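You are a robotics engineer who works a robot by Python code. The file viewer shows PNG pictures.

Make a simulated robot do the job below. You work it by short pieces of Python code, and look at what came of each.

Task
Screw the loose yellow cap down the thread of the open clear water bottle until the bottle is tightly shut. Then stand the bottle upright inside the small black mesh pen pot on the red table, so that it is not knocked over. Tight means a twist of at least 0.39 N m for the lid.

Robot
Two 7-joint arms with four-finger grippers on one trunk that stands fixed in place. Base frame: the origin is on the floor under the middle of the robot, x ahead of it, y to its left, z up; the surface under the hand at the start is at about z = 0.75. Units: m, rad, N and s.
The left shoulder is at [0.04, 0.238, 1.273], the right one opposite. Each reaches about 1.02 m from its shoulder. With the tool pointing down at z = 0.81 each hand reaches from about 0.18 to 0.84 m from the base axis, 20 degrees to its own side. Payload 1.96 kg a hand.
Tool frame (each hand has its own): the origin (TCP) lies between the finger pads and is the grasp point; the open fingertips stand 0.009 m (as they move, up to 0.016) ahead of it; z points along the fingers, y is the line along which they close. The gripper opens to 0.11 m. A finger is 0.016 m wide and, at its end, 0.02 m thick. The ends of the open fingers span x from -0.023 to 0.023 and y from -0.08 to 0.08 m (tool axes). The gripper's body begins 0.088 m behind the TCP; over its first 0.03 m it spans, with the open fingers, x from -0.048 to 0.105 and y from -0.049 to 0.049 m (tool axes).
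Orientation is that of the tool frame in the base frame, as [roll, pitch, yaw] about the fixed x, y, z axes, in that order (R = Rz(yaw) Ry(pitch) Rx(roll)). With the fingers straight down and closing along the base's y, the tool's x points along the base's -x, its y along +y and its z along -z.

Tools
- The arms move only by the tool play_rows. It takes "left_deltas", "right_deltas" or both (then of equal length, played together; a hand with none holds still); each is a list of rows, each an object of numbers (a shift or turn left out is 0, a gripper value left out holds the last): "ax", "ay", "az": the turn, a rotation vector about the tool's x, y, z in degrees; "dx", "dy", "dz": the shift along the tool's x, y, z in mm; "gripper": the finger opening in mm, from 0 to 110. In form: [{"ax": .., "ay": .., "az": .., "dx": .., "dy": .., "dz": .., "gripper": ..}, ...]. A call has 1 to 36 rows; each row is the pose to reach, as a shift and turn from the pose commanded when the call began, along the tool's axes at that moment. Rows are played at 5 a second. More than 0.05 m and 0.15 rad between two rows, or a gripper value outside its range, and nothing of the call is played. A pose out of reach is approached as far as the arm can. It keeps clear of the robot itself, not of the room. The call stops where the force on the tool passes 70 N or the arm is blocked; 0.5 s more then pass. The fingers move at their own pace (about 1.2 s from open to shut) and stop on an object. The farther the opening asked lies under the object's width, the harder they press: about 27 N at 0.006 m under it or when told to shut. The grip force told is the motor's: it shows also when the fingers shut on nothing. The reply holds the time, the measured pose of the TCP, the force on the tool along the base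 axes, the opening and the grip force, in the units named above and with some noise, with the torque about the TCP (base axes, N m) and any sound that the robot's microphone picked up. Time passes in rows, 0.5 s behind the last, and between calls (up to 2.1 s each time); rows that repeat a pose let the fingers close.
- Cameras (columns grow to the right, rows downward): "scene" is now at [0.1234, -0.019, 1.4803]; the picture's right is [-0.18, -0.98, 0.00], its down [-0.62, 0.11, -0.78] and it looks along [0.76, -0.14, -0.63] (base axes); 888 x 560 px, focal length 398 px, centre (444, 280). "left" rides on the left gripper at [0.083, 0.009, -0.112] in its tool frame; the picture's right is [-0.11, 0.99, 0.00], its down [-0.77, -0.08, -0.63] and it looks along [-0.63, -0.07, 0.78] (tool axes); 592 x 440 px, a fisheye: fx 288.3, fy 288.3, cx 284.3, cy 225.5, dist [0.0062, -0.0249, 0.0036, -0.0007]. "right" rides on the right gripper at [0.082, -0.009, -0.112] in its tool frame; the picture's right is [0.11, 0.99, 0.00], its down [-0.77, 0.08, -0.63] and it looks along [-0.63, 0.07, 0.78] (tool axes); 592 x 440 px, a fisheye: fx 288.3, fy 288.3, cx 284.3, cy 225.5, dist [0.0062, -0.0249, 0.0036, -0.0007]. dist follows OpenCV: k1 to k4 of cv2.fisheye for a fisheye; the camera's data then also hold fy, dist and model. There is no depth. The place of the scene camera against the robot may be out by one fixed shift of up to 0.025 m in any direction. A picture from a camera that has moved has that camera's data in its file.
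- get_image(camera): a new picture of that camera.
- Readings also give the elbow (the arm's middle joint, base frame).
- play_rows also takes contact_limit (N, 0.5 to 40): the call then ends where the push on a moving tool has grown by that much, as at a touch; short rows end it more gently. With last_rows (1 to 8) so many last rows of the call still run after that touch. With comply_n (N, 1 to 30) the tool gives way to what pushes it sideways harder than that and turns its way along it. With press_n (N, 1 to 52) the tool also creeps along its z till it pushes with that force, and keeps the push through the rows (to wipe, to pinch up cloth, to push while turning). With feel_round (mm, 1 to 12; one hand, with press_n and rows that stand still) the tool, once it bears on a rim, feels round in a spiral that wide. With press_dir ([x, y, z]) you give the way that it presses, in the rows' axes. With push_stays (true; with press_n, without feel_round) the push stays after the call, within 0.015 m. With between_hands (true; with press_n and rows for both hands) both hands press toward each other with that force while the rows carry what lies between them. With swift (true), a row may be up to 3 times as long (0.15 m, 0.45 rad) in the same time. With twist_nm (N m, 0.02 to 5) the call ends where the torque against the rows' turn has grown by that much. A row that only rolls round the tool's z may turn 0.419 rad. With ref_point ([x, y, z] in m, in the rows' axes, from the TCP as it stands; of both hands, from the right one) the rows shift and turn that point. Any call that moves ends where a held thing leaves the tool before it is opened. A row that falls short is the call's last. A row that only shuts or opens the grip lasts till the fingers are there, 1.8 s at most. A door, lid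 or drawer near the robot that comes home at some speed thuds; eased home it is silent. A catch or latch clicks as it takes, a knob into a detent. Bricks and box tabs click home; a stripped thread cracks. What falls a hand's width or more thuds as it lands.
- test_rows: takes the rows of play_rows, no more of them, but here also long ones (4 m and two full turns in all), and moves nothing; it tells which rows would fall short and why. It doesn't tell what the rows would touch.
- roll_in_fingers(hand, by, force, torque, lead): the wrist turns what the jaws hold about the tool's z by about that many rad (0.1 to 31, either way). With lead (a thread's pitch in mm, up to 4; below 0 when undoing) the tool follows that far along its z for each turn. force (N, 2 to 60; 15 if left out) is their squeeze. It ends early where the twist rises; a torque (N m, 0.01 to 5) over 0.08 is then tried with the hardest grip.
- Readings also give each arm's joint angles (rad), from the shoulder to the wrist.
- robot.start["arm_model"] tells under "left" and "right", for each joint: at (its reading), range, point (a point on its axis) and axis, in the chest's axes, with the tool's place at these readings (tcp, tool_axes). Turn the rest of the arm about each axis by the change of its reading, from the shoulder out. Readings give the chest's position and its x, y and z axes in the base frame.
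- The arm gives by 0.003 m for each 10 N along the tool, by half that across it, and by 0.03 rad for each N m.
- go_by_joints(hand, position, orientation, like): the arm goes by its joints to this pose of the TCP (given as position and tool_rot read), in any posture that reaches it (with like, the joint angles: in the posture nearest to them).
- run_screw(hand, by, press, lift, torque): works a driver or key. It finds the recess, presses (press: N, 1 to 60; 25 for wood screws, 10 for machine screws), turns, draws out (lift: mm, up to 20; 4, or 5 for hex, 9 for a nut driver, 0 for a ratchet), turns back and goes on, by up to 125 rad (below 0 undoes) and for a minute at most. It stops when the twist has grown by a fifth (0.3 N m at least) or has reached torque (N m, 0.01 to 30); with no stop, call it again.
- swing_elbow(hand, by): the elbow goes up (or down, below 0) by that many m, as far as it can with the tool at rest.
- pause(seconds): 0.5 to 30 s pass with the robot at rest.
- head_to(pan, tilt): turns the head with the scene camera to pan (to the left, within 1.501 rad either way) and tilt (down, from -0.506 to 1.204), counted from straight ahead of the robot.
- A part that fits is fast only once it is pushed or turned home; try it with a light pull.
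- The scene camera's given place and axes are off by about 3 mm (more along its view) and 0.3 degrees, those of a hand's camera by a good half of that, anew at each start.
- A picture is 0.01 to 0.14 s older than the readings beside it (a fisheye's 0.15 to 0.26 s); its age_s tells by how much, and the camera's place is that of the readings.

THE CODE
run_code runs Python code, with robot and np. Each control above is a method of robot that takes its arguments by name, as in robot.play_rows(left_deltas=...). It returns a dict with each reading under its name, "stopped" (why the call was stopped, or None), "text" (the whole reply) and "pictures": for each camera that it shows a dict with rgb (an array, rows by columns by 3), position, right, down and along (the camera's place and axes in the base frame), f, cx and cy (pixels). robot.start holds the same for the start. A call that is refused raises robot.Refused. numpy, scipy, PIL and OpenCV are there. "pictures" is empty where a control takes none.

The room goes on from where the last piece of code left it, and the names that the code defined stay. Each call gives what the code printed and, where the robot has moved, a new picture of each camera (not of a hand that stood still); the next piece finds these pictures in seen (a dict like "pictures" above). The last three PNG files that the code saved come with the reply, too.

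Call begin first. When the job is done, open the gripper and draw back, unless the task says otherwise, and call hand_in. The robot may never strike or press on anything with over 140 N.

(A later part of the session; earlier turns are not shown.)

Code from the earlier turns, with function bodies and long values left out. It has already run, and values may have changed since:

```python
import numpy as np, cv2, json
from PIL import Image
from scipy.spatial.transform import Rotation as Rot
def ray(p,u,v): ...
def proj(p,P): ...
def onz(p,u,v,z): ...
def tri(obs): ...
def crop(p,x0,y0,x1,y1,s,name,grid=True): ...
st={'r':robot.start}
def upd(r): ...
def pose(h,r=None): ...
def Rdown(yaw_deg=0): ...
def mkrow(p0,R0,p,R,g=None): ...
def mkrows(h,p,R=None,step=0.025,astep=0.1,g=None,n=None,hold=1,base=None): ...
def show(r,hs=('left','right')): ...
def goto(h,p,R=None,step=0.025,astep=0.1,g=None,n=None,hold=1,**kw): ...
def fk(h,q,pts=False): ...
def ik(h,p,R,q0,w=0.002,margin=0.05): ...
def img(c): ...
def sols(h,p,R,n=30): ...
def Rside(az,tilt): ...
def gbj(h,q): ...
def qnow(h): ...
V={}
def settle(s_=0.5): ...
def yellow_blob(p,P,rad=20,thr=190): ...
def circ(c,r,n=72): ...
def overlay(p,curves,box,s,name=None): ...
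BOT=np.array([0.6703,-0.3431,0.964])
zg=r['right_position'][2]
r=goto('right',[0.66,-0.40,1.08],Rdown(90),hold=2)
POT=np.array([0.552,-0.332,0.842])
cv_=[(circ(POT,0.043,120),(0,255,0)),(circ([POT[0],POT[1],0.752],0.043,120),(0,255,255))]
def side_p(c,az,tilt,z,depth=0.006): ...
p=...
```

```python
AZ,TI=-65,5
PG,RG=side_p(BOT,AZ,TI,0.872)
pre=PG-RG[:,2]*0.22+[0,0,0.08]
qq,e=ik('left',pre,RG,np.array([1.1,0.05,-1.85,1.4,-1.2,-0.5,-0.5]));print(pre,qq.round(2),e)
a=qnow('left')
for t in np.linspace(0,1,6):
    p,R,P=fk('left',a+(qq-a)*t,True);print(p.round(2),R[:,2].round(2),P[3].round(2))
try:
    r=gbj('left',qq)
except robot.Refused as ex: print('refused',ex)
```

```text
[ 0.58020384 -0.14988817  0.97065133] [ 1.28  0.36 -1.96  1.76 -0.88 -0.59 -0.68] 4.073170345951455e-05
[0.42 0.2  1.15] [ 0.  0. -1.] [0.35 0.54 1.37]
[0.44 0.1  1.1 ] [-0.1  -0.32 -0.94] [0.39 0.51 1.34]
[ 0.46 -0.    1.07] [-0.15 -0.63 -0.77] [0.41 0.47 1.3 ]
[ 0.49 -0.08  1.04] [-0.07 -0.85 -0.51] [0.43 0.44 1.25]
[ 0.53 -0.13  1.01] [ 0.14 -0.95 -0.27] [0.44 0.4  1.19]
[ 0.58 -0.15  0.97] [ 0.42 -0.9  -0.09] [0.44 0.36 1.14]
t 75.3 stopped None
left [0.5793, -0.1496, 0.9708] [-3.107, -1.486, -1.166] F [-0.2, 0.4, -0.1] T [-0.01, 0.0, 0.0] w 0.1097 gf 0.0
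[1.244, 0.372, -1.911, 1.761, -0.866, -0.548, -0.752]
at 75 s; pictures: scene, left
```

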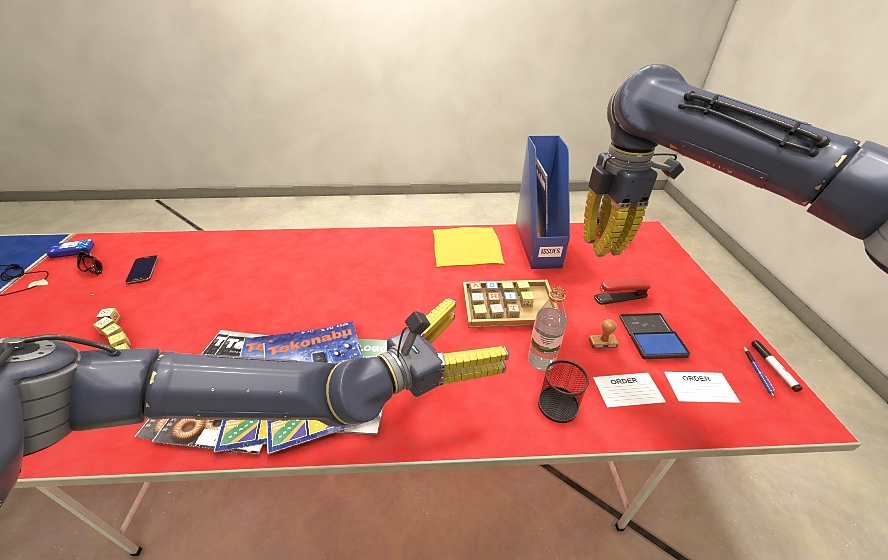

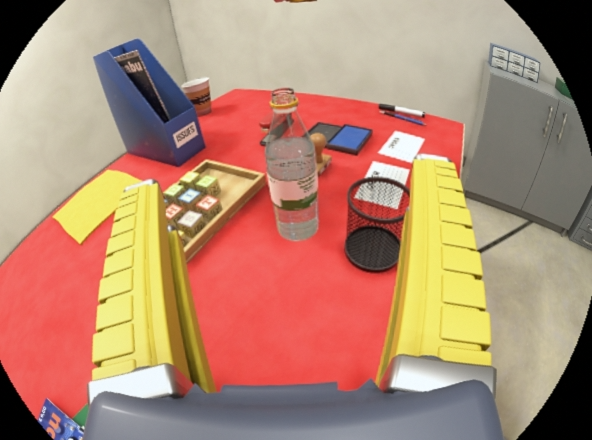

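```python
r=goto('left',PG-RG[:,2]*0.10+[0,0,0.012],RG,step=0.015,hold=3);r=settle();show(r,['left']);print(qnow('left'))
V['L1']=img('left')
def bc(z,r): return (circ([BOT[0],BOT[1],z],r,60),(0,0,255))
cv_=[bc(0.964,0.0125),bc(0.950,0.016),bc(0.895,0.03),bc(0.849,0.03),bc(0.752,0.03),(circ([0.5515,-0.335,0.843],0.0415,90),(0,255,0))]
overlay(V['L1'],cv_,(200,0,480,300),3.5,'a.png')
print(robot.test_rows(left_deltas=mkrows('left',PG,RG,step=0.012))['text'])
```

```text
t 78.5 stopped None
left [0.6311, -0.2584, 0.8919] [3.111, -1.481, -1.105] F [0.6, 0.2, -0.7] T [0.0, 0.03, -0.03] w 0.1097 gf 0.0
t 79.0 stopped None
left [0.6311, -0.2583, 0.8918] [3.111, -1.481, -1.105] F [0.4, 0.3, -0.3] T [0.02, 0.01, -0.02] w 0.1097 gf 0.1
[ 1.084  0.079 -1.824  1.253 -1.316 -0.415 -0.401]
every row is in reach
at 79 s; pictures: scene, left, a.png
```

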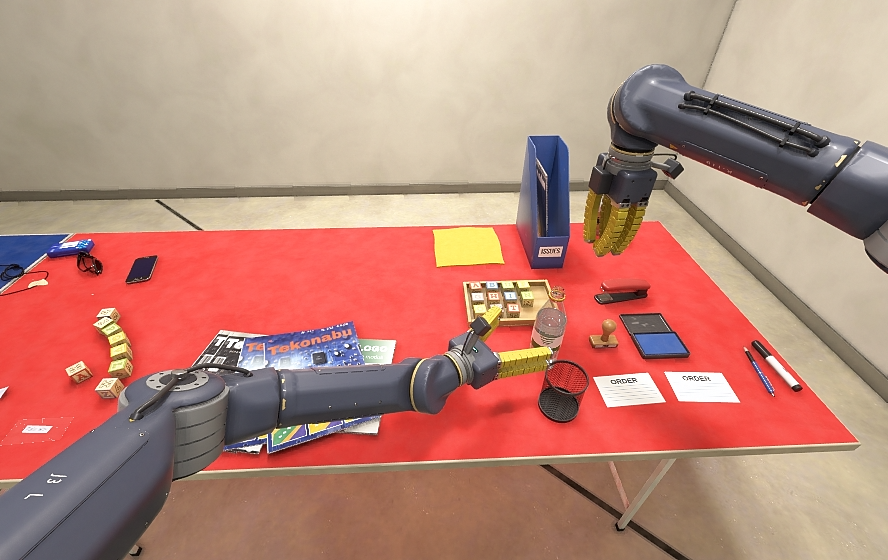

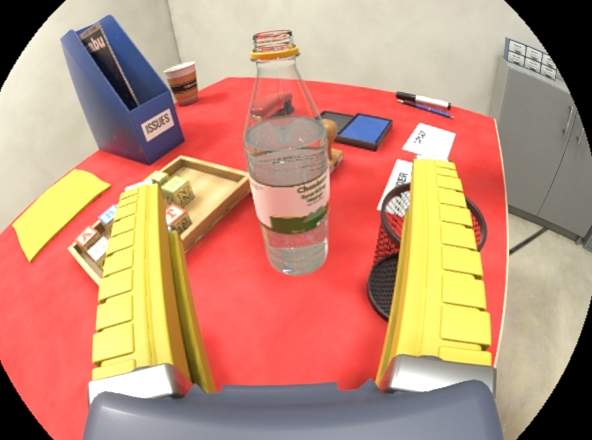

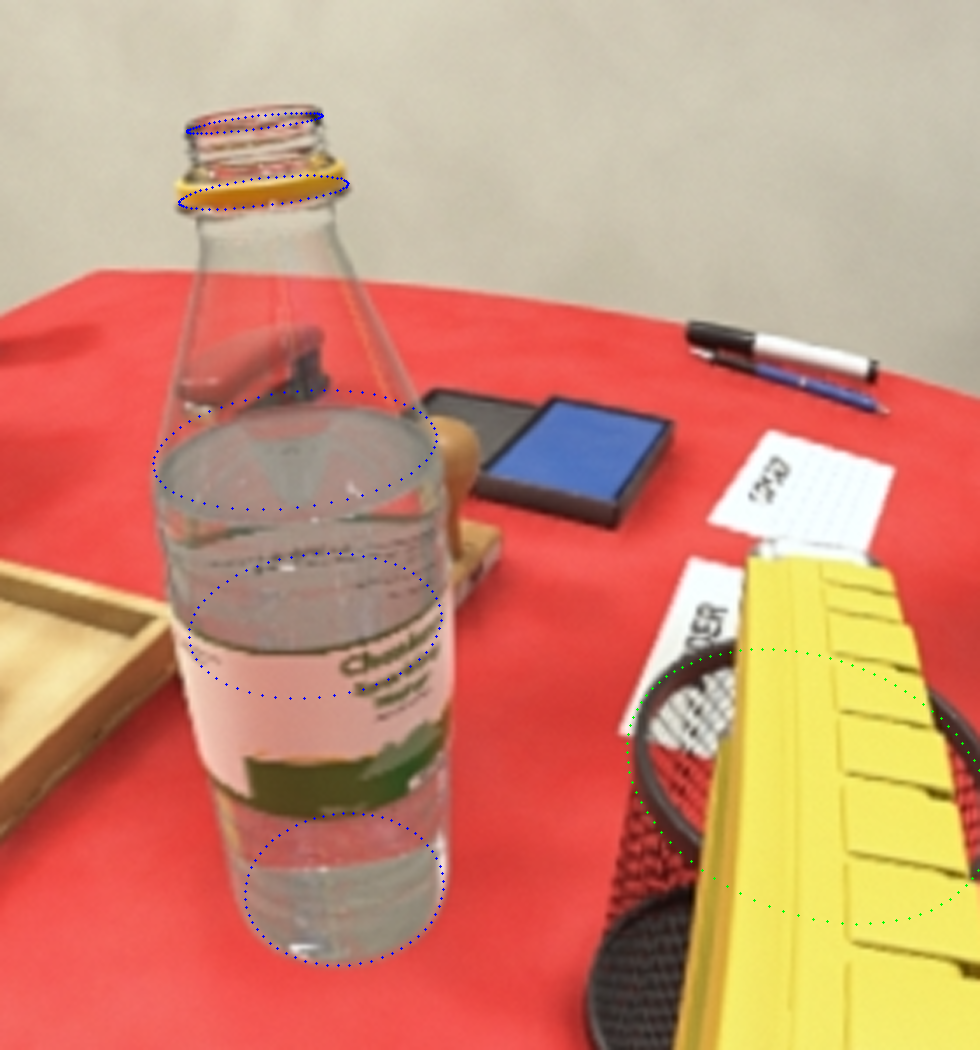

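```python
PG,RG=side_p(BOT,AZ,TI,0.872,depth=0.005)
r=goto('left',PG-RG[:,2]*0.045+[0,0,0.004],RG,step=0.01,g=100,hold=2,contact_limit=4)
if not r['stopped']:
    r=goto('left',PG,RG,step=0.008,hold=2,contact_limit=4)
r=settle();show(r,['left']);print(PG,qnow('left'))
V['L2']=img('left');S4=img('scene')
crop(S4,450,270,610,430,6,'a.png')
```

```text
t 81.9 stopped None
left [0.6539, -0.308, 0.8788] [3.116, -1.481, -1.108] F [0.2, 0.2, -0.5] T [-0.01, 0.0, 0.01] w 0.1003 gf 0.5
t 84.3 stopped None
left [0.672, -0.3467, 0.8707] [-3.122, -1.488, -1.155] F [0.4, 0.2, 0.2] T [0.0, -0.01, 0.0] w 0.1003 gf 0.7
t 84.9 stopped None
left [0.6721, -0.3467, 0.8707] [-3.123, -1.487, -1.155] F [0.5, 0.4, 0.2] T [0.03, 0.01, 0.02] w 0.1003 gf 0.9
[ 0.67240505 -0.3476143   0.87156422] [ 1.096 -0.239 -1.988  0.719 -1.665 -0.52   0.229]
at 85 s; pictures: scene, left, a.png
```

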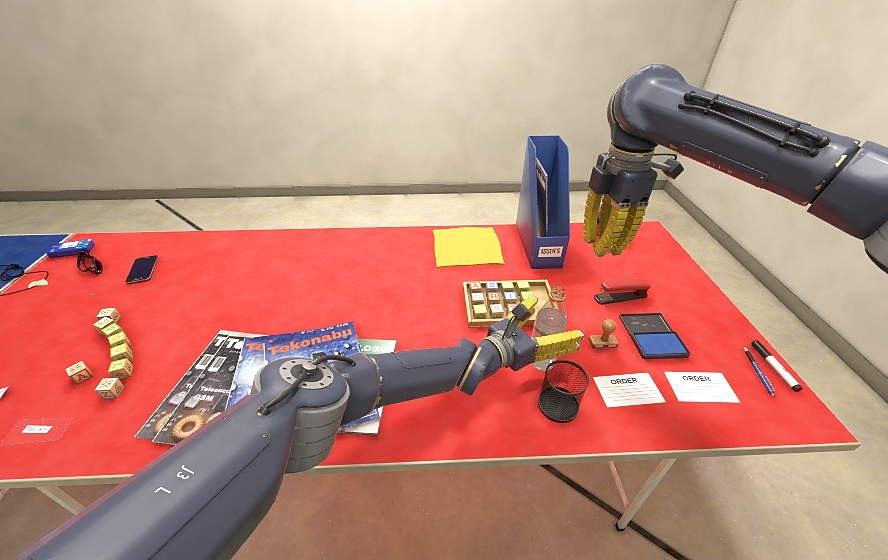

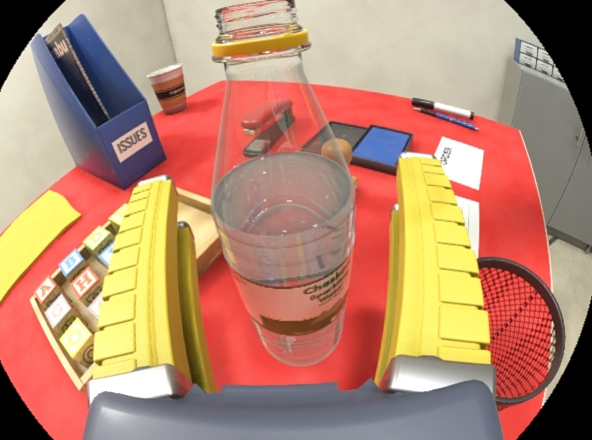

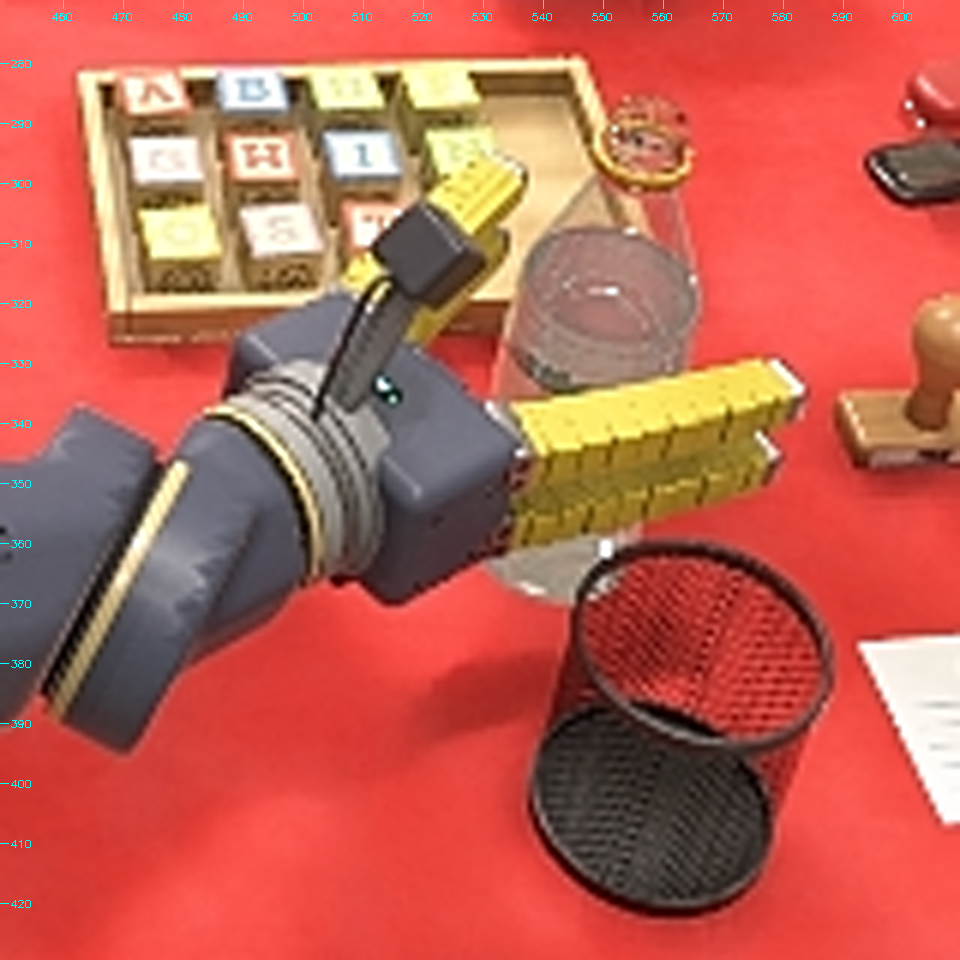

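```python
def grip(h,g,n=3):
    r=upd(robot.play_rows(**{h+'_deltas':[{'gripper':float(g)}]*n}));show(r,[h]);return r
for g in (80,72,67,63):
    r=grip('left',g,2)
r=settle();show(r,['left'])
V['L3']=img('left')
cv_=[bc(0.964,0.0125),bc(0.950,0.016),bc(0.893,0.03),bc(0.752,0.03)]
Image.fromarray(np.hstack([overlay(V[k],cv_,(160,0,400,380),2.5) for k in ('L2','L3')])).save('a.png')
```

```text
t 85.8 stopped None
left [0.6721, -0.3466, 0.8706] [-3.124, -1.485, -1.152] F [0.9, 0.5, 0.2] T [-0.03, -0.02, -0.01] w 0.0813 gf 1.5
t 86.8 stopped None
left [0.6721, -0.3467, 0.8706] [-3.124, -1.485, -1.152] F [0.3, 0.4, 0.2] T [-0.03, 0.03, 0.02] w 0.0729 gf 1.8
t 87.6 stopped None
left [0.6721, -0.3467, 0.8706] [-3.124, -1.485, -1.152] F [-0.1, -0.3, -0.1] T [-0.02, -0.02, 0.03] w 0.068 gf 2.4
t 88.4 stopped None
left [0.6721, -0.3466, 0.8706] [-3.123, -1.485, -1.156] F [-0.2, 0.8, -0.5] T [0.04, -0.01, -0.01] w 0.0639 gf 2.4
t 88.9 stopped None
left [0.6721, -0.3466, 0.8706] [-3.125, -1.486, -1.155] F [0.0, 0.4, 0.9] T [0.0, -0.01, -0.03] w 0.0639 gf 2.9
at 89 s; pictures: scene, left, a.png
```

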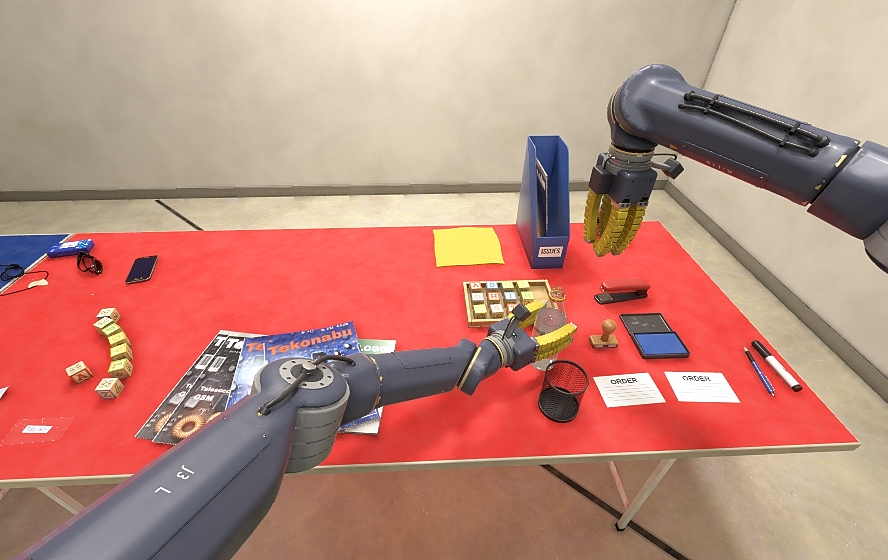

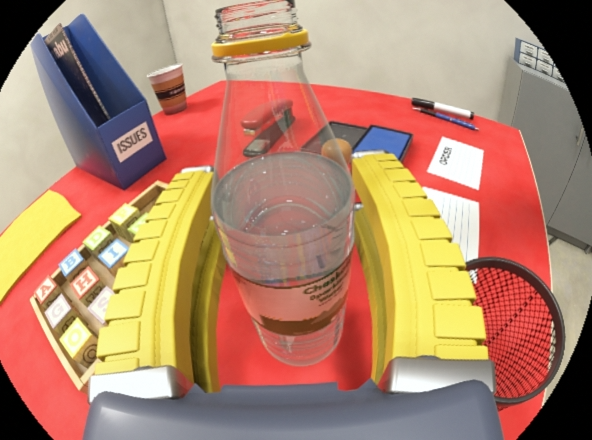

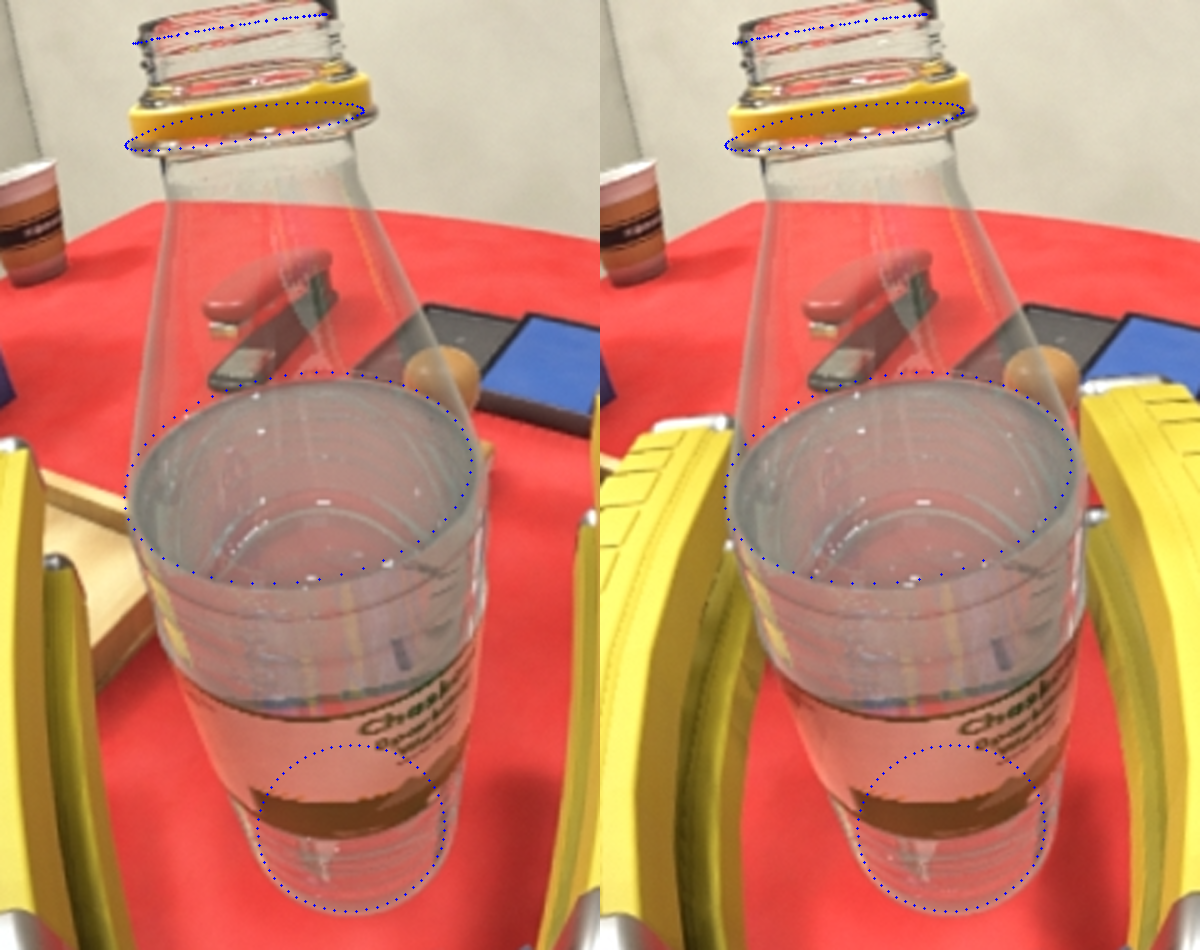

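```python
for g in (59.5,56,52.5):
    r=grip('left',g,2)
r=settle();show(r,['left'])
V['L4']=img('left')
Image.fromarray(np.hstack([overlay(V[k],cv_,(160,0,400,380),2.5) for k in ('L3','L4')])).save('a.png')
```

```text
t 90.1 stopped None
left [0.6723, -0.3467, 0.8707] [-3.139, -1.484, -1.139] F [0.3, -0.4, -0.6] T [-0.04, 0.03, 0.01] w 0.0613 gf 5.3
t 91.1 stopped None
left [0.6724, -0.347, 0.8707] [3.137, -1.487, -1.131] F [0.9, -0.5, 0.1] T [0.0, -0.02, -0.03] w 0.061 gf 14.0
t 91.9 stopped None
left [0.6717, -0.3474, 0.8714] [-3.14, -1.487, -1.138] F [1.2, -0.6, 0.2] T [-0.05, -0.03, -0.02] w 0.061 gf 23.9
t 92.4 stopped None
left [0.6717, -0.3473, 0.8714] [3.139, -1.488, -1.134] F [0.9, -0.6, -0.2] T [-0.05, -0.07, -0.01] w 0.061 gf 23.5
at 92 s; pictures: scene, left, a.png
```

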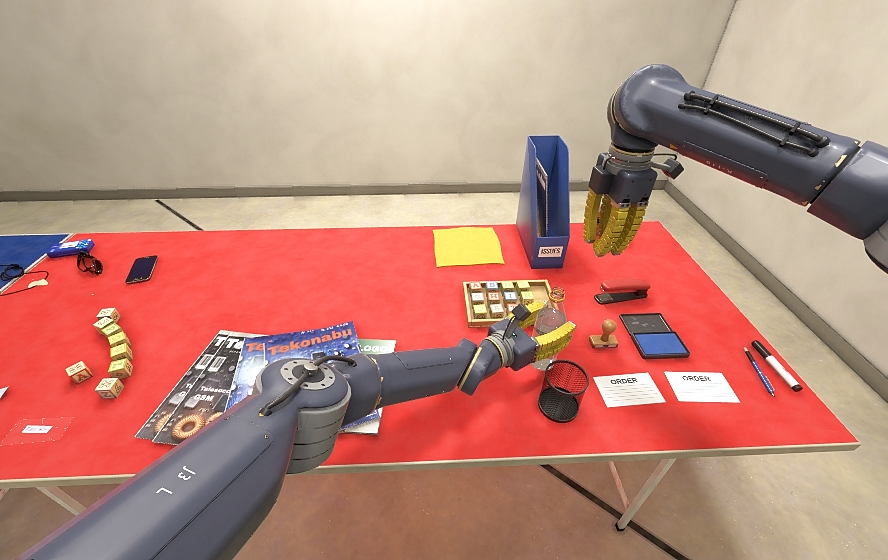

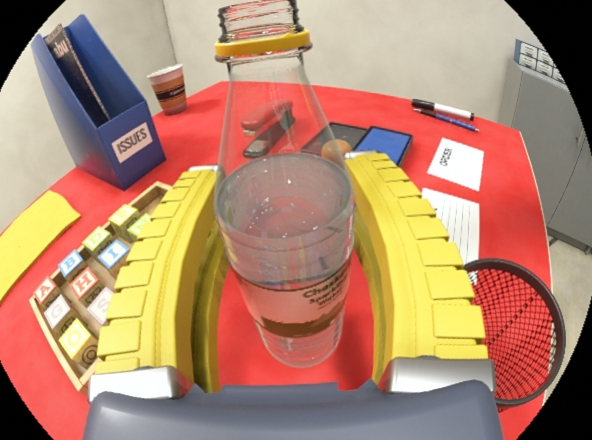

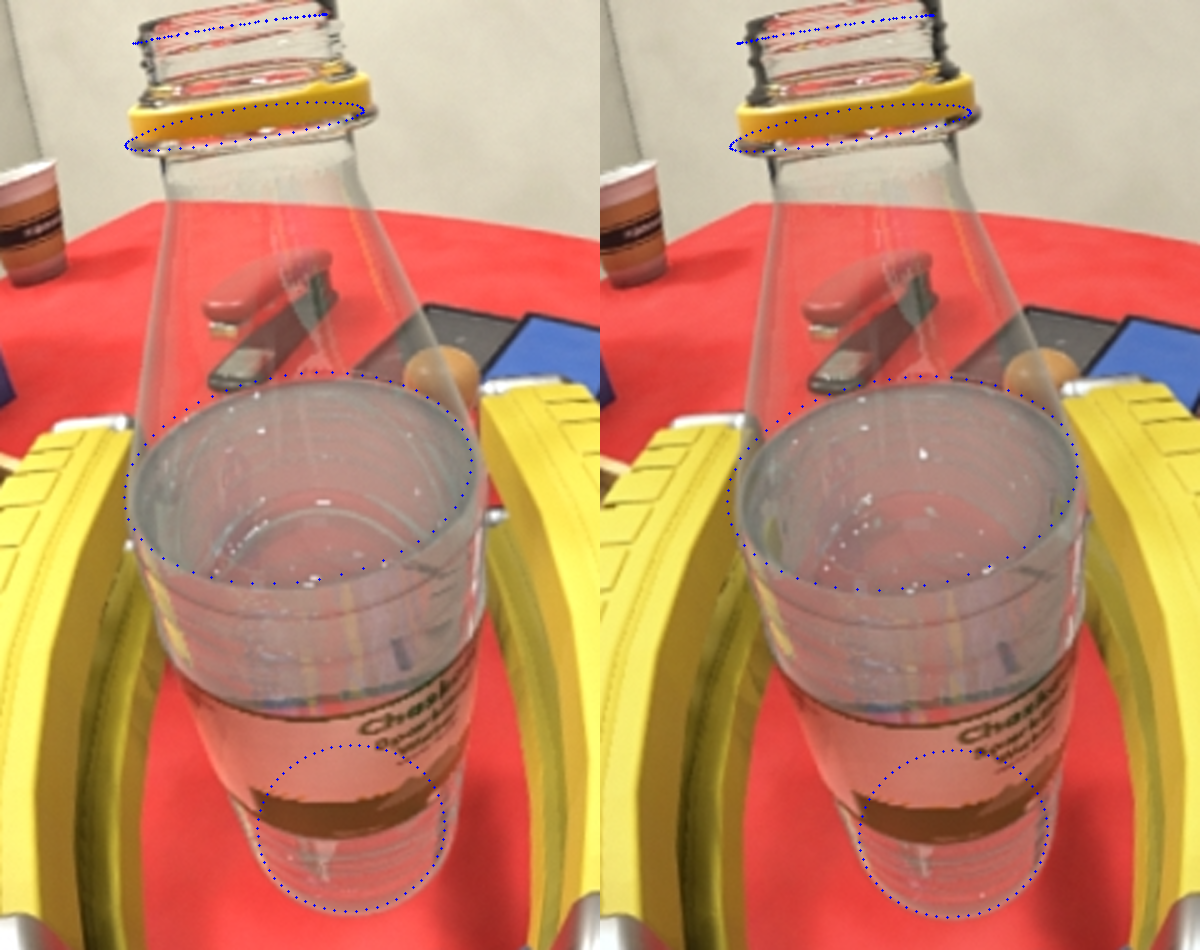

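```python
r=goto('right',[BOT[0],BOT[1],1.06],Rdown(195),astep=0.13,hold=2)
r=goto('right',[BOT[0],BOT[1],1.0],Rdown(195),step=0.012,hold=3);r=settle();show(r)
print(qnow('right'),r['text'].split('right joints')[1][:70])
V['h']=img('right');V['L5']=img('left');S5=img('scene')
p,R=pose('right')
print(proj(V['h'],p+R[:,2]*0.007))
cv2_=[bc(0.9655,0.0125),bc(0.952,0.016),bc(0.893,0.03),(circ(p+R[:,2]*0.008,0.015),(0,255,0))]
overlay(V['h'],cv2_,(220,80,360,240),6,'a.png')
crop(S5,490,220,620,350,7,'b.png')
```

```text
t 96.7 stopped None
right [0.6708, -0.342, 1.0593] [3.141, -0.001, 0.261] F [-0.5, -0.5, 0.2] T [0.02, -0.02, -0.01] w 0.0198 gf 10.0
t 98.8 stopped None
right [0.6685, -0.3429, 1.0007] [3.141, -0.001, 0.259] F [0.0, 0.1, -0.7] T [0.0, 0.03, 0.01] w 0.0198 gf 10.5
t 99.3 stopped None
left [0.6717, -0.3472, 0.8714] [3.134, -1.489, -1.131] F [-0.1, -0.9, -0.3] T [-0.03, -0.01, 0.02] w 0.061 gf 24.3
right [0.6685, -0.343, 1.0007] [3.141, -0.001, 0.259] F [-0.5, 0.3, 0.3] T [-0.02, 0.03, 0.02] w 0.0198 gf 10.9
Traceback (most recent call last):
  File "code26", line 4, in <module>
    print(qnow('right'),r['text'].split('right joints')[1][:70])
                        ~~~~~~~~~~~~~~~~~~~~~~~~~~~~~~~^^^
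IndexError: list index out of range
at 99 s; pictures: scene, right
```

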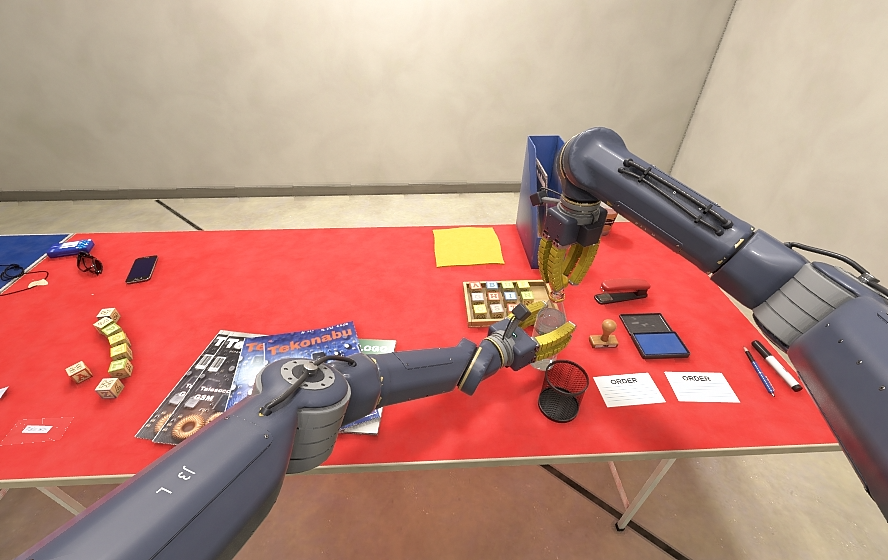

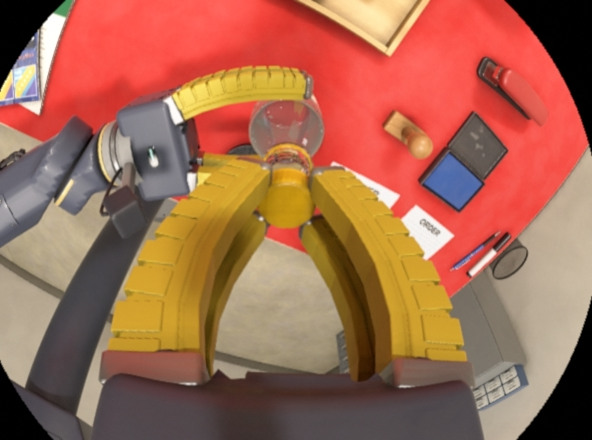

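```python
print(qnow('right'))
V['h']=img('right');V['L5']=img('left');S5=img('scene')
p,R=pose('right')
print(proj(V['h'],p+R[:,2]*0.007))
cv2_=[bc(0.9655,0.0125),bc(0.952,0.016),bc(0.893,0.03),(circ(p+R[:,2]*0.008,0.015),(0,255,0))]
overlay(V['h'],cv2_,(220,80,360,240),6,'a.png')
crop(V['h'],240,130,340,240,8,'b.png')
```

```text
[ 1.166  0.703 -0.979  1.435  2.063 -2.313 -1.962]
[[284.22033641 202.76873597]]
at 99 s; pictures: a.png, b.png
```

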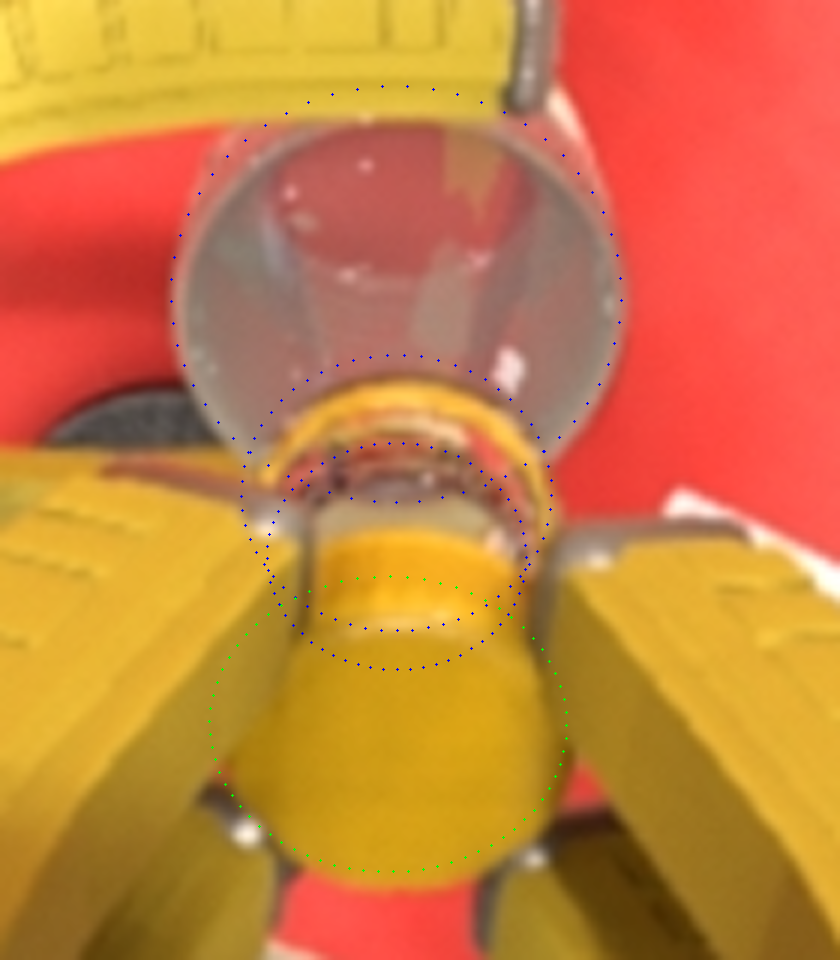

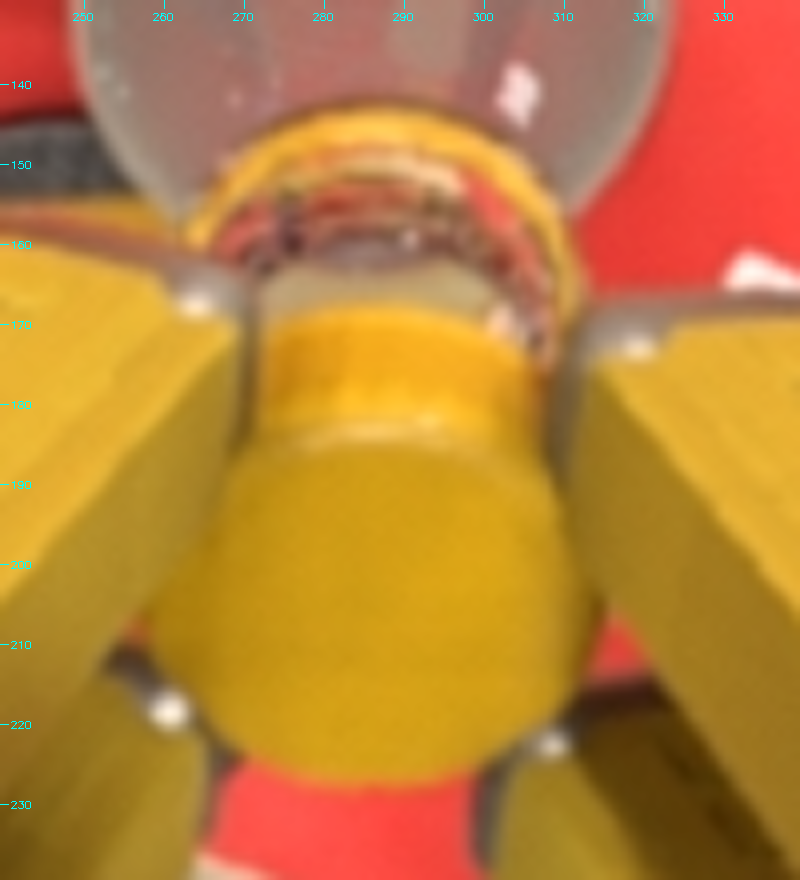

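```python
cvr=[bc(0.9505,0.0158),bc(0.893,0.03),bc(0.9655,0.0125)]
Image.fromarray(np.hstack([overlay(V[k],cvr,(245,85,335,200),6) for k in ('c','h')])).save('a.png')
Image.fromarray(np.vstack([overlay(V[k],cvr,(195,0,330,75),6) for k in ('L2','L5')])).save('b.png')
for k in ('c','h','L2','L5'): print(k,{a:b for a,b in V[k].items() if a in('position','along','right')})
```

```text
c {'position': array([ 0.751 , -0.34  ,  1.1243]), 'right': array([ 1.770e-02, -9.999e-01,  6.000e-04]), 'along': array([-0.6277, -0.0116, -0.7784])}
h {'position': array([ 0.745 , -0.314 ,  1.1128]), 'right': array([ 0.3589, -0.9333, -0.0029]), 'along': array([-0.5882, -0.2237, -0.7771])}
L2 {'position': array([ 0.619 , -0.2555,  0.9642]), 'right': array([-0.906 , -0.4091, -0.1083]), 'along': array([ 0.3648, -0.6252, -0.69  ])}
L5 {'position': array([ 0.6201, -0.2561,  0.964 ]), 'right': array([-0.9054, -0.4111, -0.1068]), 'along': array([ 0.3659, -0.6274, -0.6875])}
at 99 s; pictures: a.png, b.png
```

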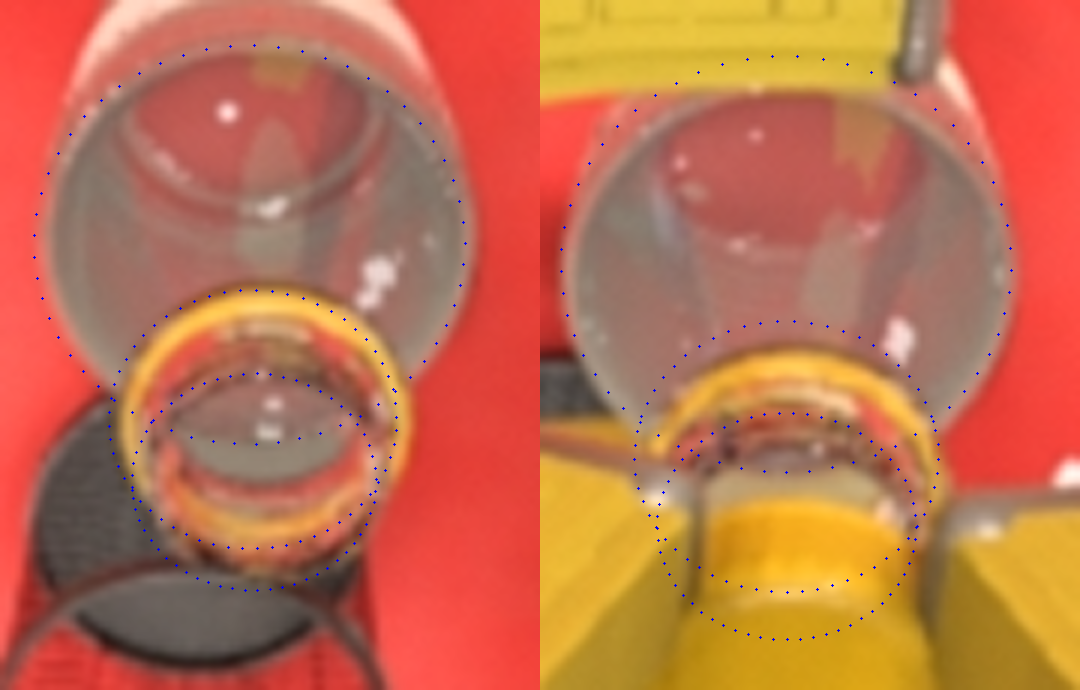

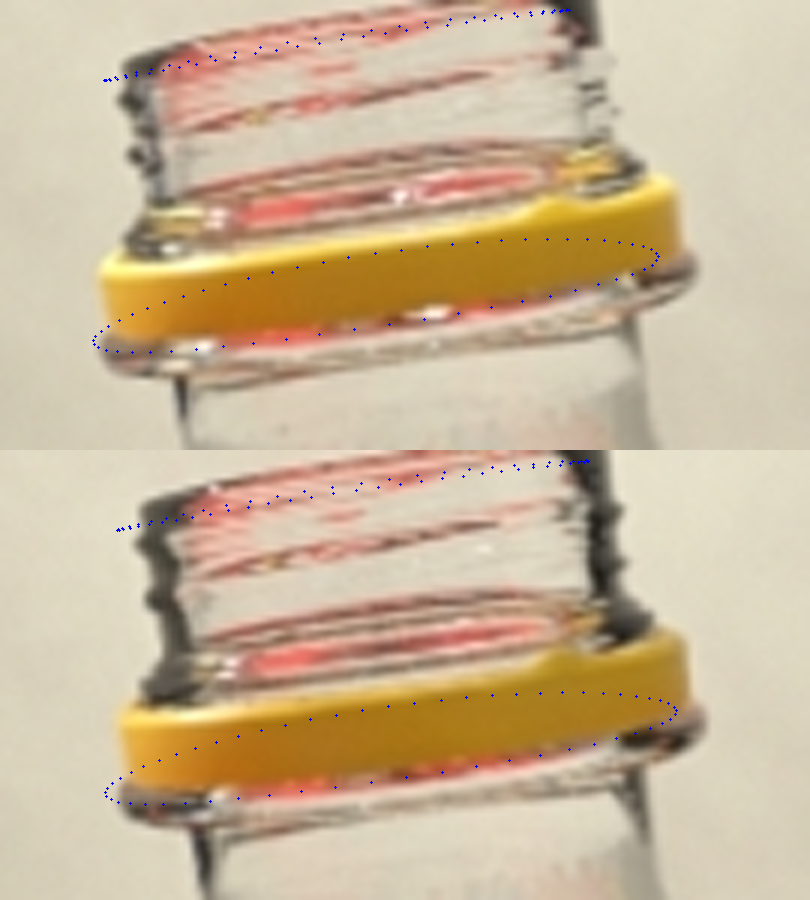

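```python
ph=np.array([0.6690,-0.3431,1.003]);PP={'h':pose('right')}
for k,yaw in(('i',105),('j',15)):
    r=goto('right',ph,Rdown(yaw),astep=0.13,hold=3);r=settle();show(r,['right']);V[k]=img('right');PP[k]=pose('right')
for k,nm in(('i','a.png'),('j','b.png')):
    crop(V[k],240,120,340,240,8,nm)
for i in range(3):
    p_=img('right');print(p_['position'],p_['along'])
```

```text
t 103.2 stopped None
right [0.6693, -0.3427, 1.0027] [3.139, -0.004, -1.301] F [0.5, 0.3, 0.0] T [0.02, -0.01, 0.01] w 0.0198 gf 10.3
t 103.7 stopped None
right [0.6692, -0.3427, 1.0026] [3.139, -0.004, -1.301] F [-0.5, 0.3, -0.7] T [0.03, 0.05, 0.0] w 0.0198 gf 10.5
t 107.6 stopped None
right [0.6706, -0.3427, 1.0028] [-3.139, 0.003, -2.881] F [-0.8, -0.4, 0.5] T [-0.01, 0.0, -0.02] w 0.0198 gf 10.4
t 108.1 stopped None
right [0.6705, -0.3427, 1.0028] [-3.139, 0.003, -2.879] F [0.8, -0.4, -0.4] T [0.03, 0.01, 0.0] w 0.0198 gf 10.2
[ 0.5921 -0.3728  1.1158] [ 0.5884  0.2254 -0.7765]
[ 0.5921 -0.3728  1.1158] [ 0.5884  0.2254 -0.7765]
[ 0.5921 -0.3728  1.1158] [ 0.5884  0.2254 -0.7765]
at 108 s; pictures: scene, right, a.png, b.png
```

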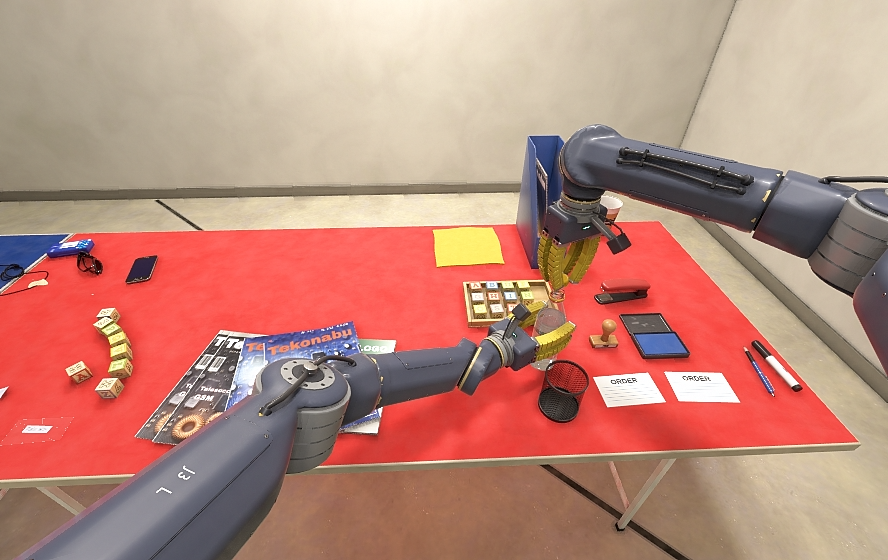

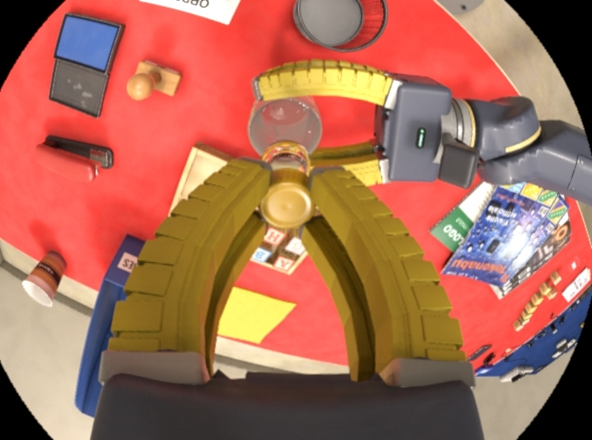

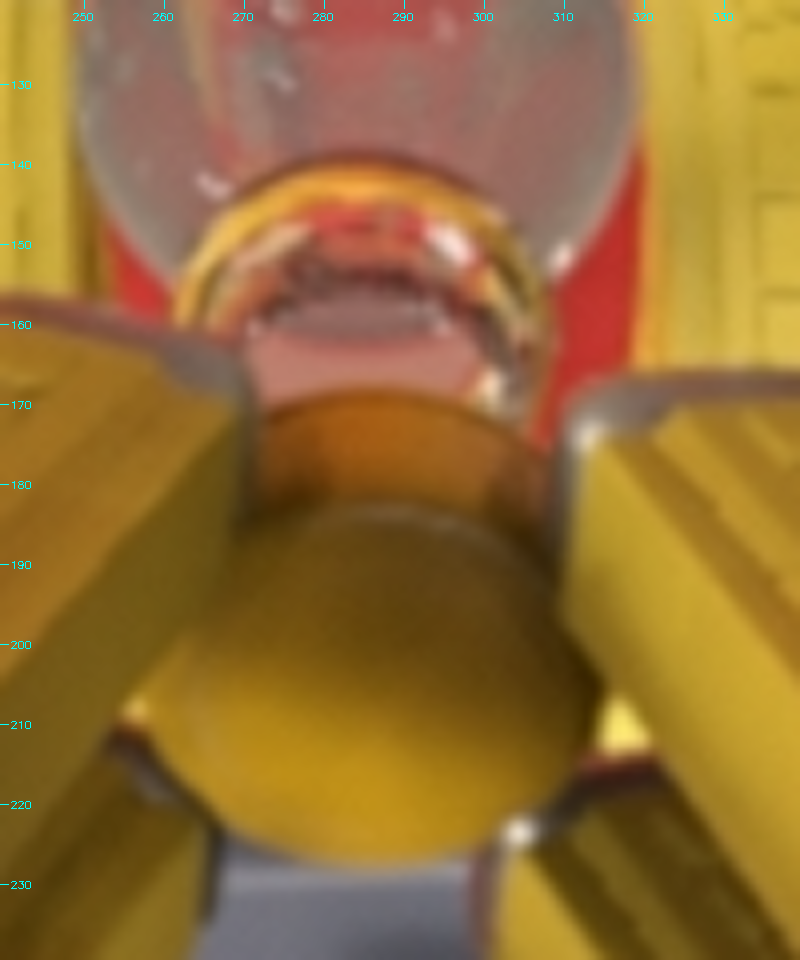

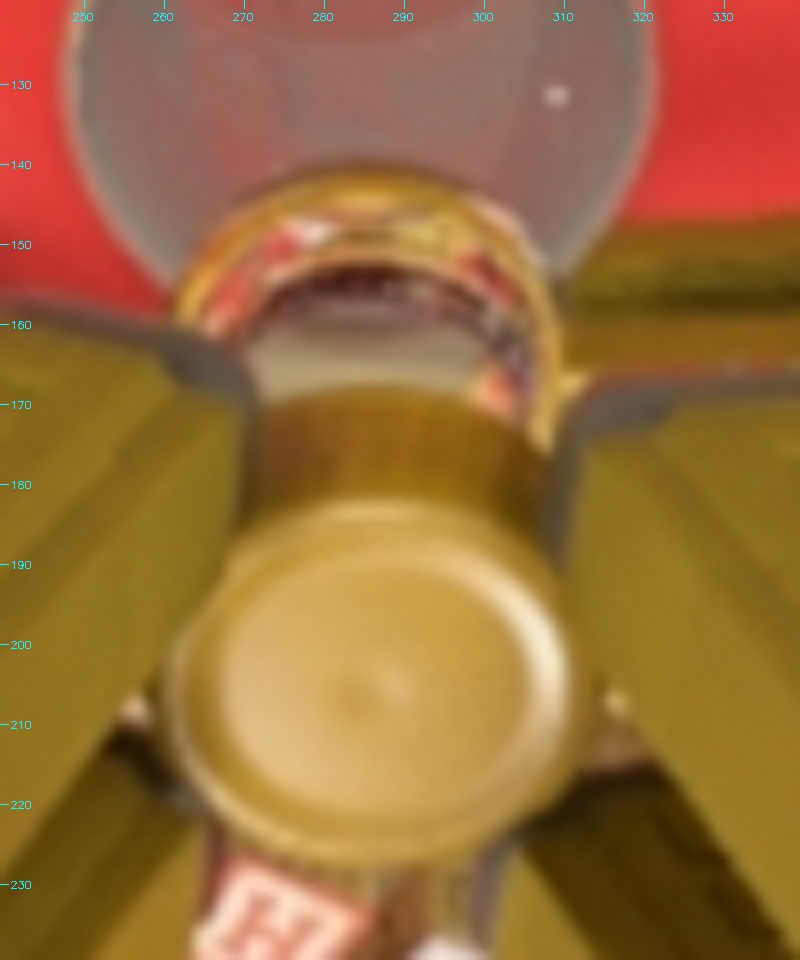

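```python
NK=np.array([0.6700,-0.3431])
def fine(h,p,R,tol=0.0005,it=4):
    for i in range(it):
        p0,R0=pose(h);e=np.array(p)-p0;ea=np.linalg.norm(Rot.from_matrix(R0.T@R).as_rotvec())
        if np.linalg.norm(e)<tol and ea<0.006: break
        row=mkrow(p0,R0,p0+e*0.8,R)
        upd(robot.play_rows(**{h+'_deltas':[row]*3}))
    show(st['r'],[h])
r=goto('right',[NK[0],NK[1],1.003],Rdown(195),astep=0.14,hold=3)
fine('right',[NK[0],NK[1],0.993],Rdown(195))
print(qnow('right'))
V['k']=img('right');crop(V['k'],240,120,340,240,8,'a.png')
```

```text
t 114.8 stopped None
right [0.6689, -0.3436, 1.0028] [-3.135, 0.0, 0.256] F [0.1, 0.2, -0.3] T [-0.04, -0.02, 0.01] w 0.0198 gf 9.8
t 117.7 stopped None
right [0.6703, -0.3433, 0.9933] [3.136, -0.003, 0.264] F [0.2, -0.8, -0.1] T [-0.02, -0.04, -0.02] w 0.0198 gf 10.3
[ 1.157  0.702 -0.979  1.433  2.042 -2.3   -1.974]
at 118 s; pictures: scene, right, a.png
```

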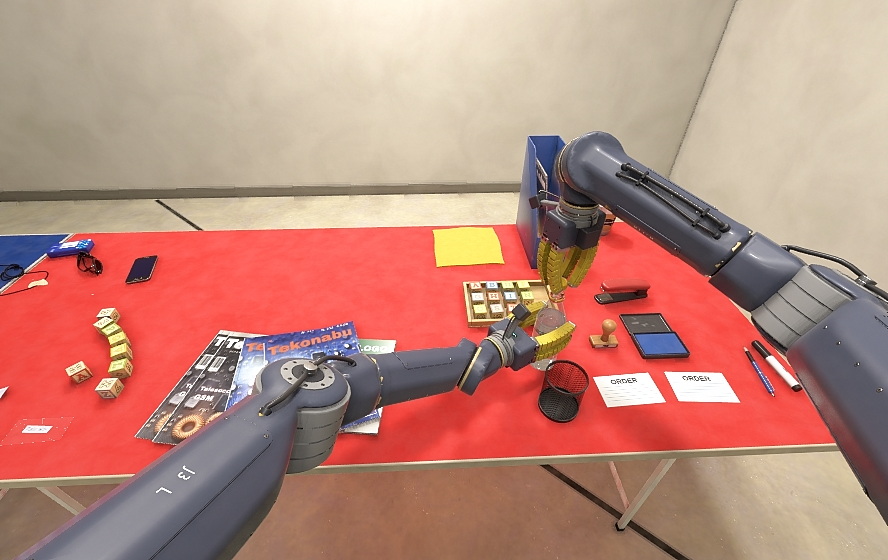

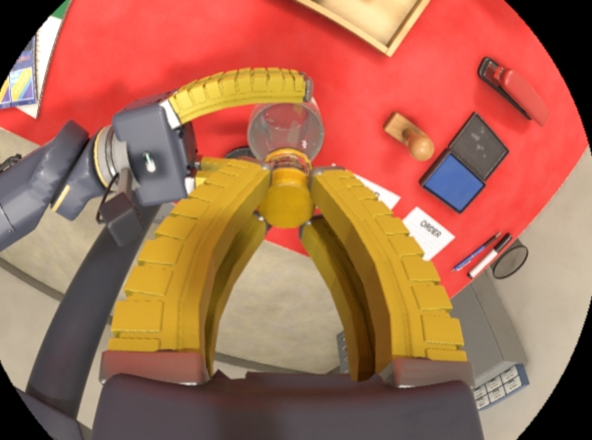

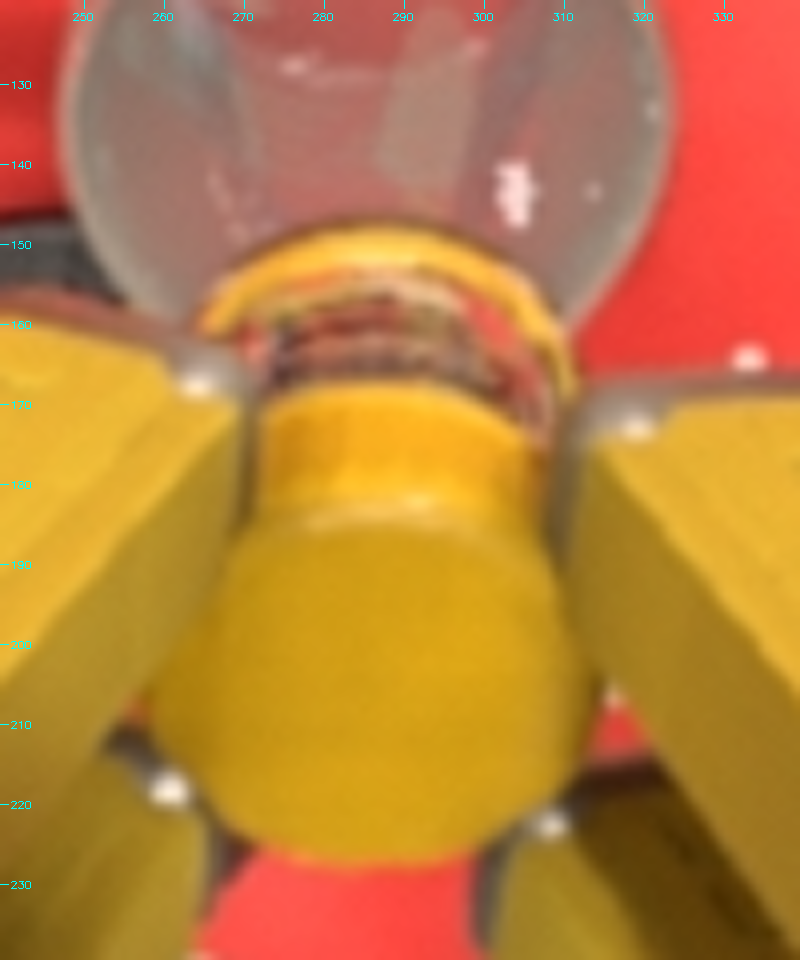

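```python
r=goto('right',[NK[0]+0.0002,NK[1]-0.0002,0.974],Rdown(195),n=20,hold=0,contact_limit=3)
r=settle();show(r)
V['l']=img('right');V['L6']=img('left')
crop(V['l'],240,120,340,240,8,'a.png')
overlay(V['L6'],[bc(0.9665,0.0125)],(170,0,350,90),6,'b.png')
```

```text
t 121.8 stopped None
right [0.6698, -0.3424, 0.9767] [3.138, 0.002, 0.261] F [-0.5, 0.4, 1.8] T [-0.01, 0.01, 0.03] w 0.0198 gf 10.6
t 122.3 stopped None
left [0.6713, -0.3471, 0.8706] [3.116, -1.49, -1.112] F [0.5, 0.2, 0.2] T [-0.05, 0.02, 0.03] w 0.061 gf 23.9
right [0.6698, -0.3424, 0.9766] [3.138, 0.002, 0.261] F [-0.1, -1.9, 2.1] T [0.0, -0.02, -0.01] w 0.0198 gf 10.6
at 122 s; pictures: scene, right, a.png, b.png
```

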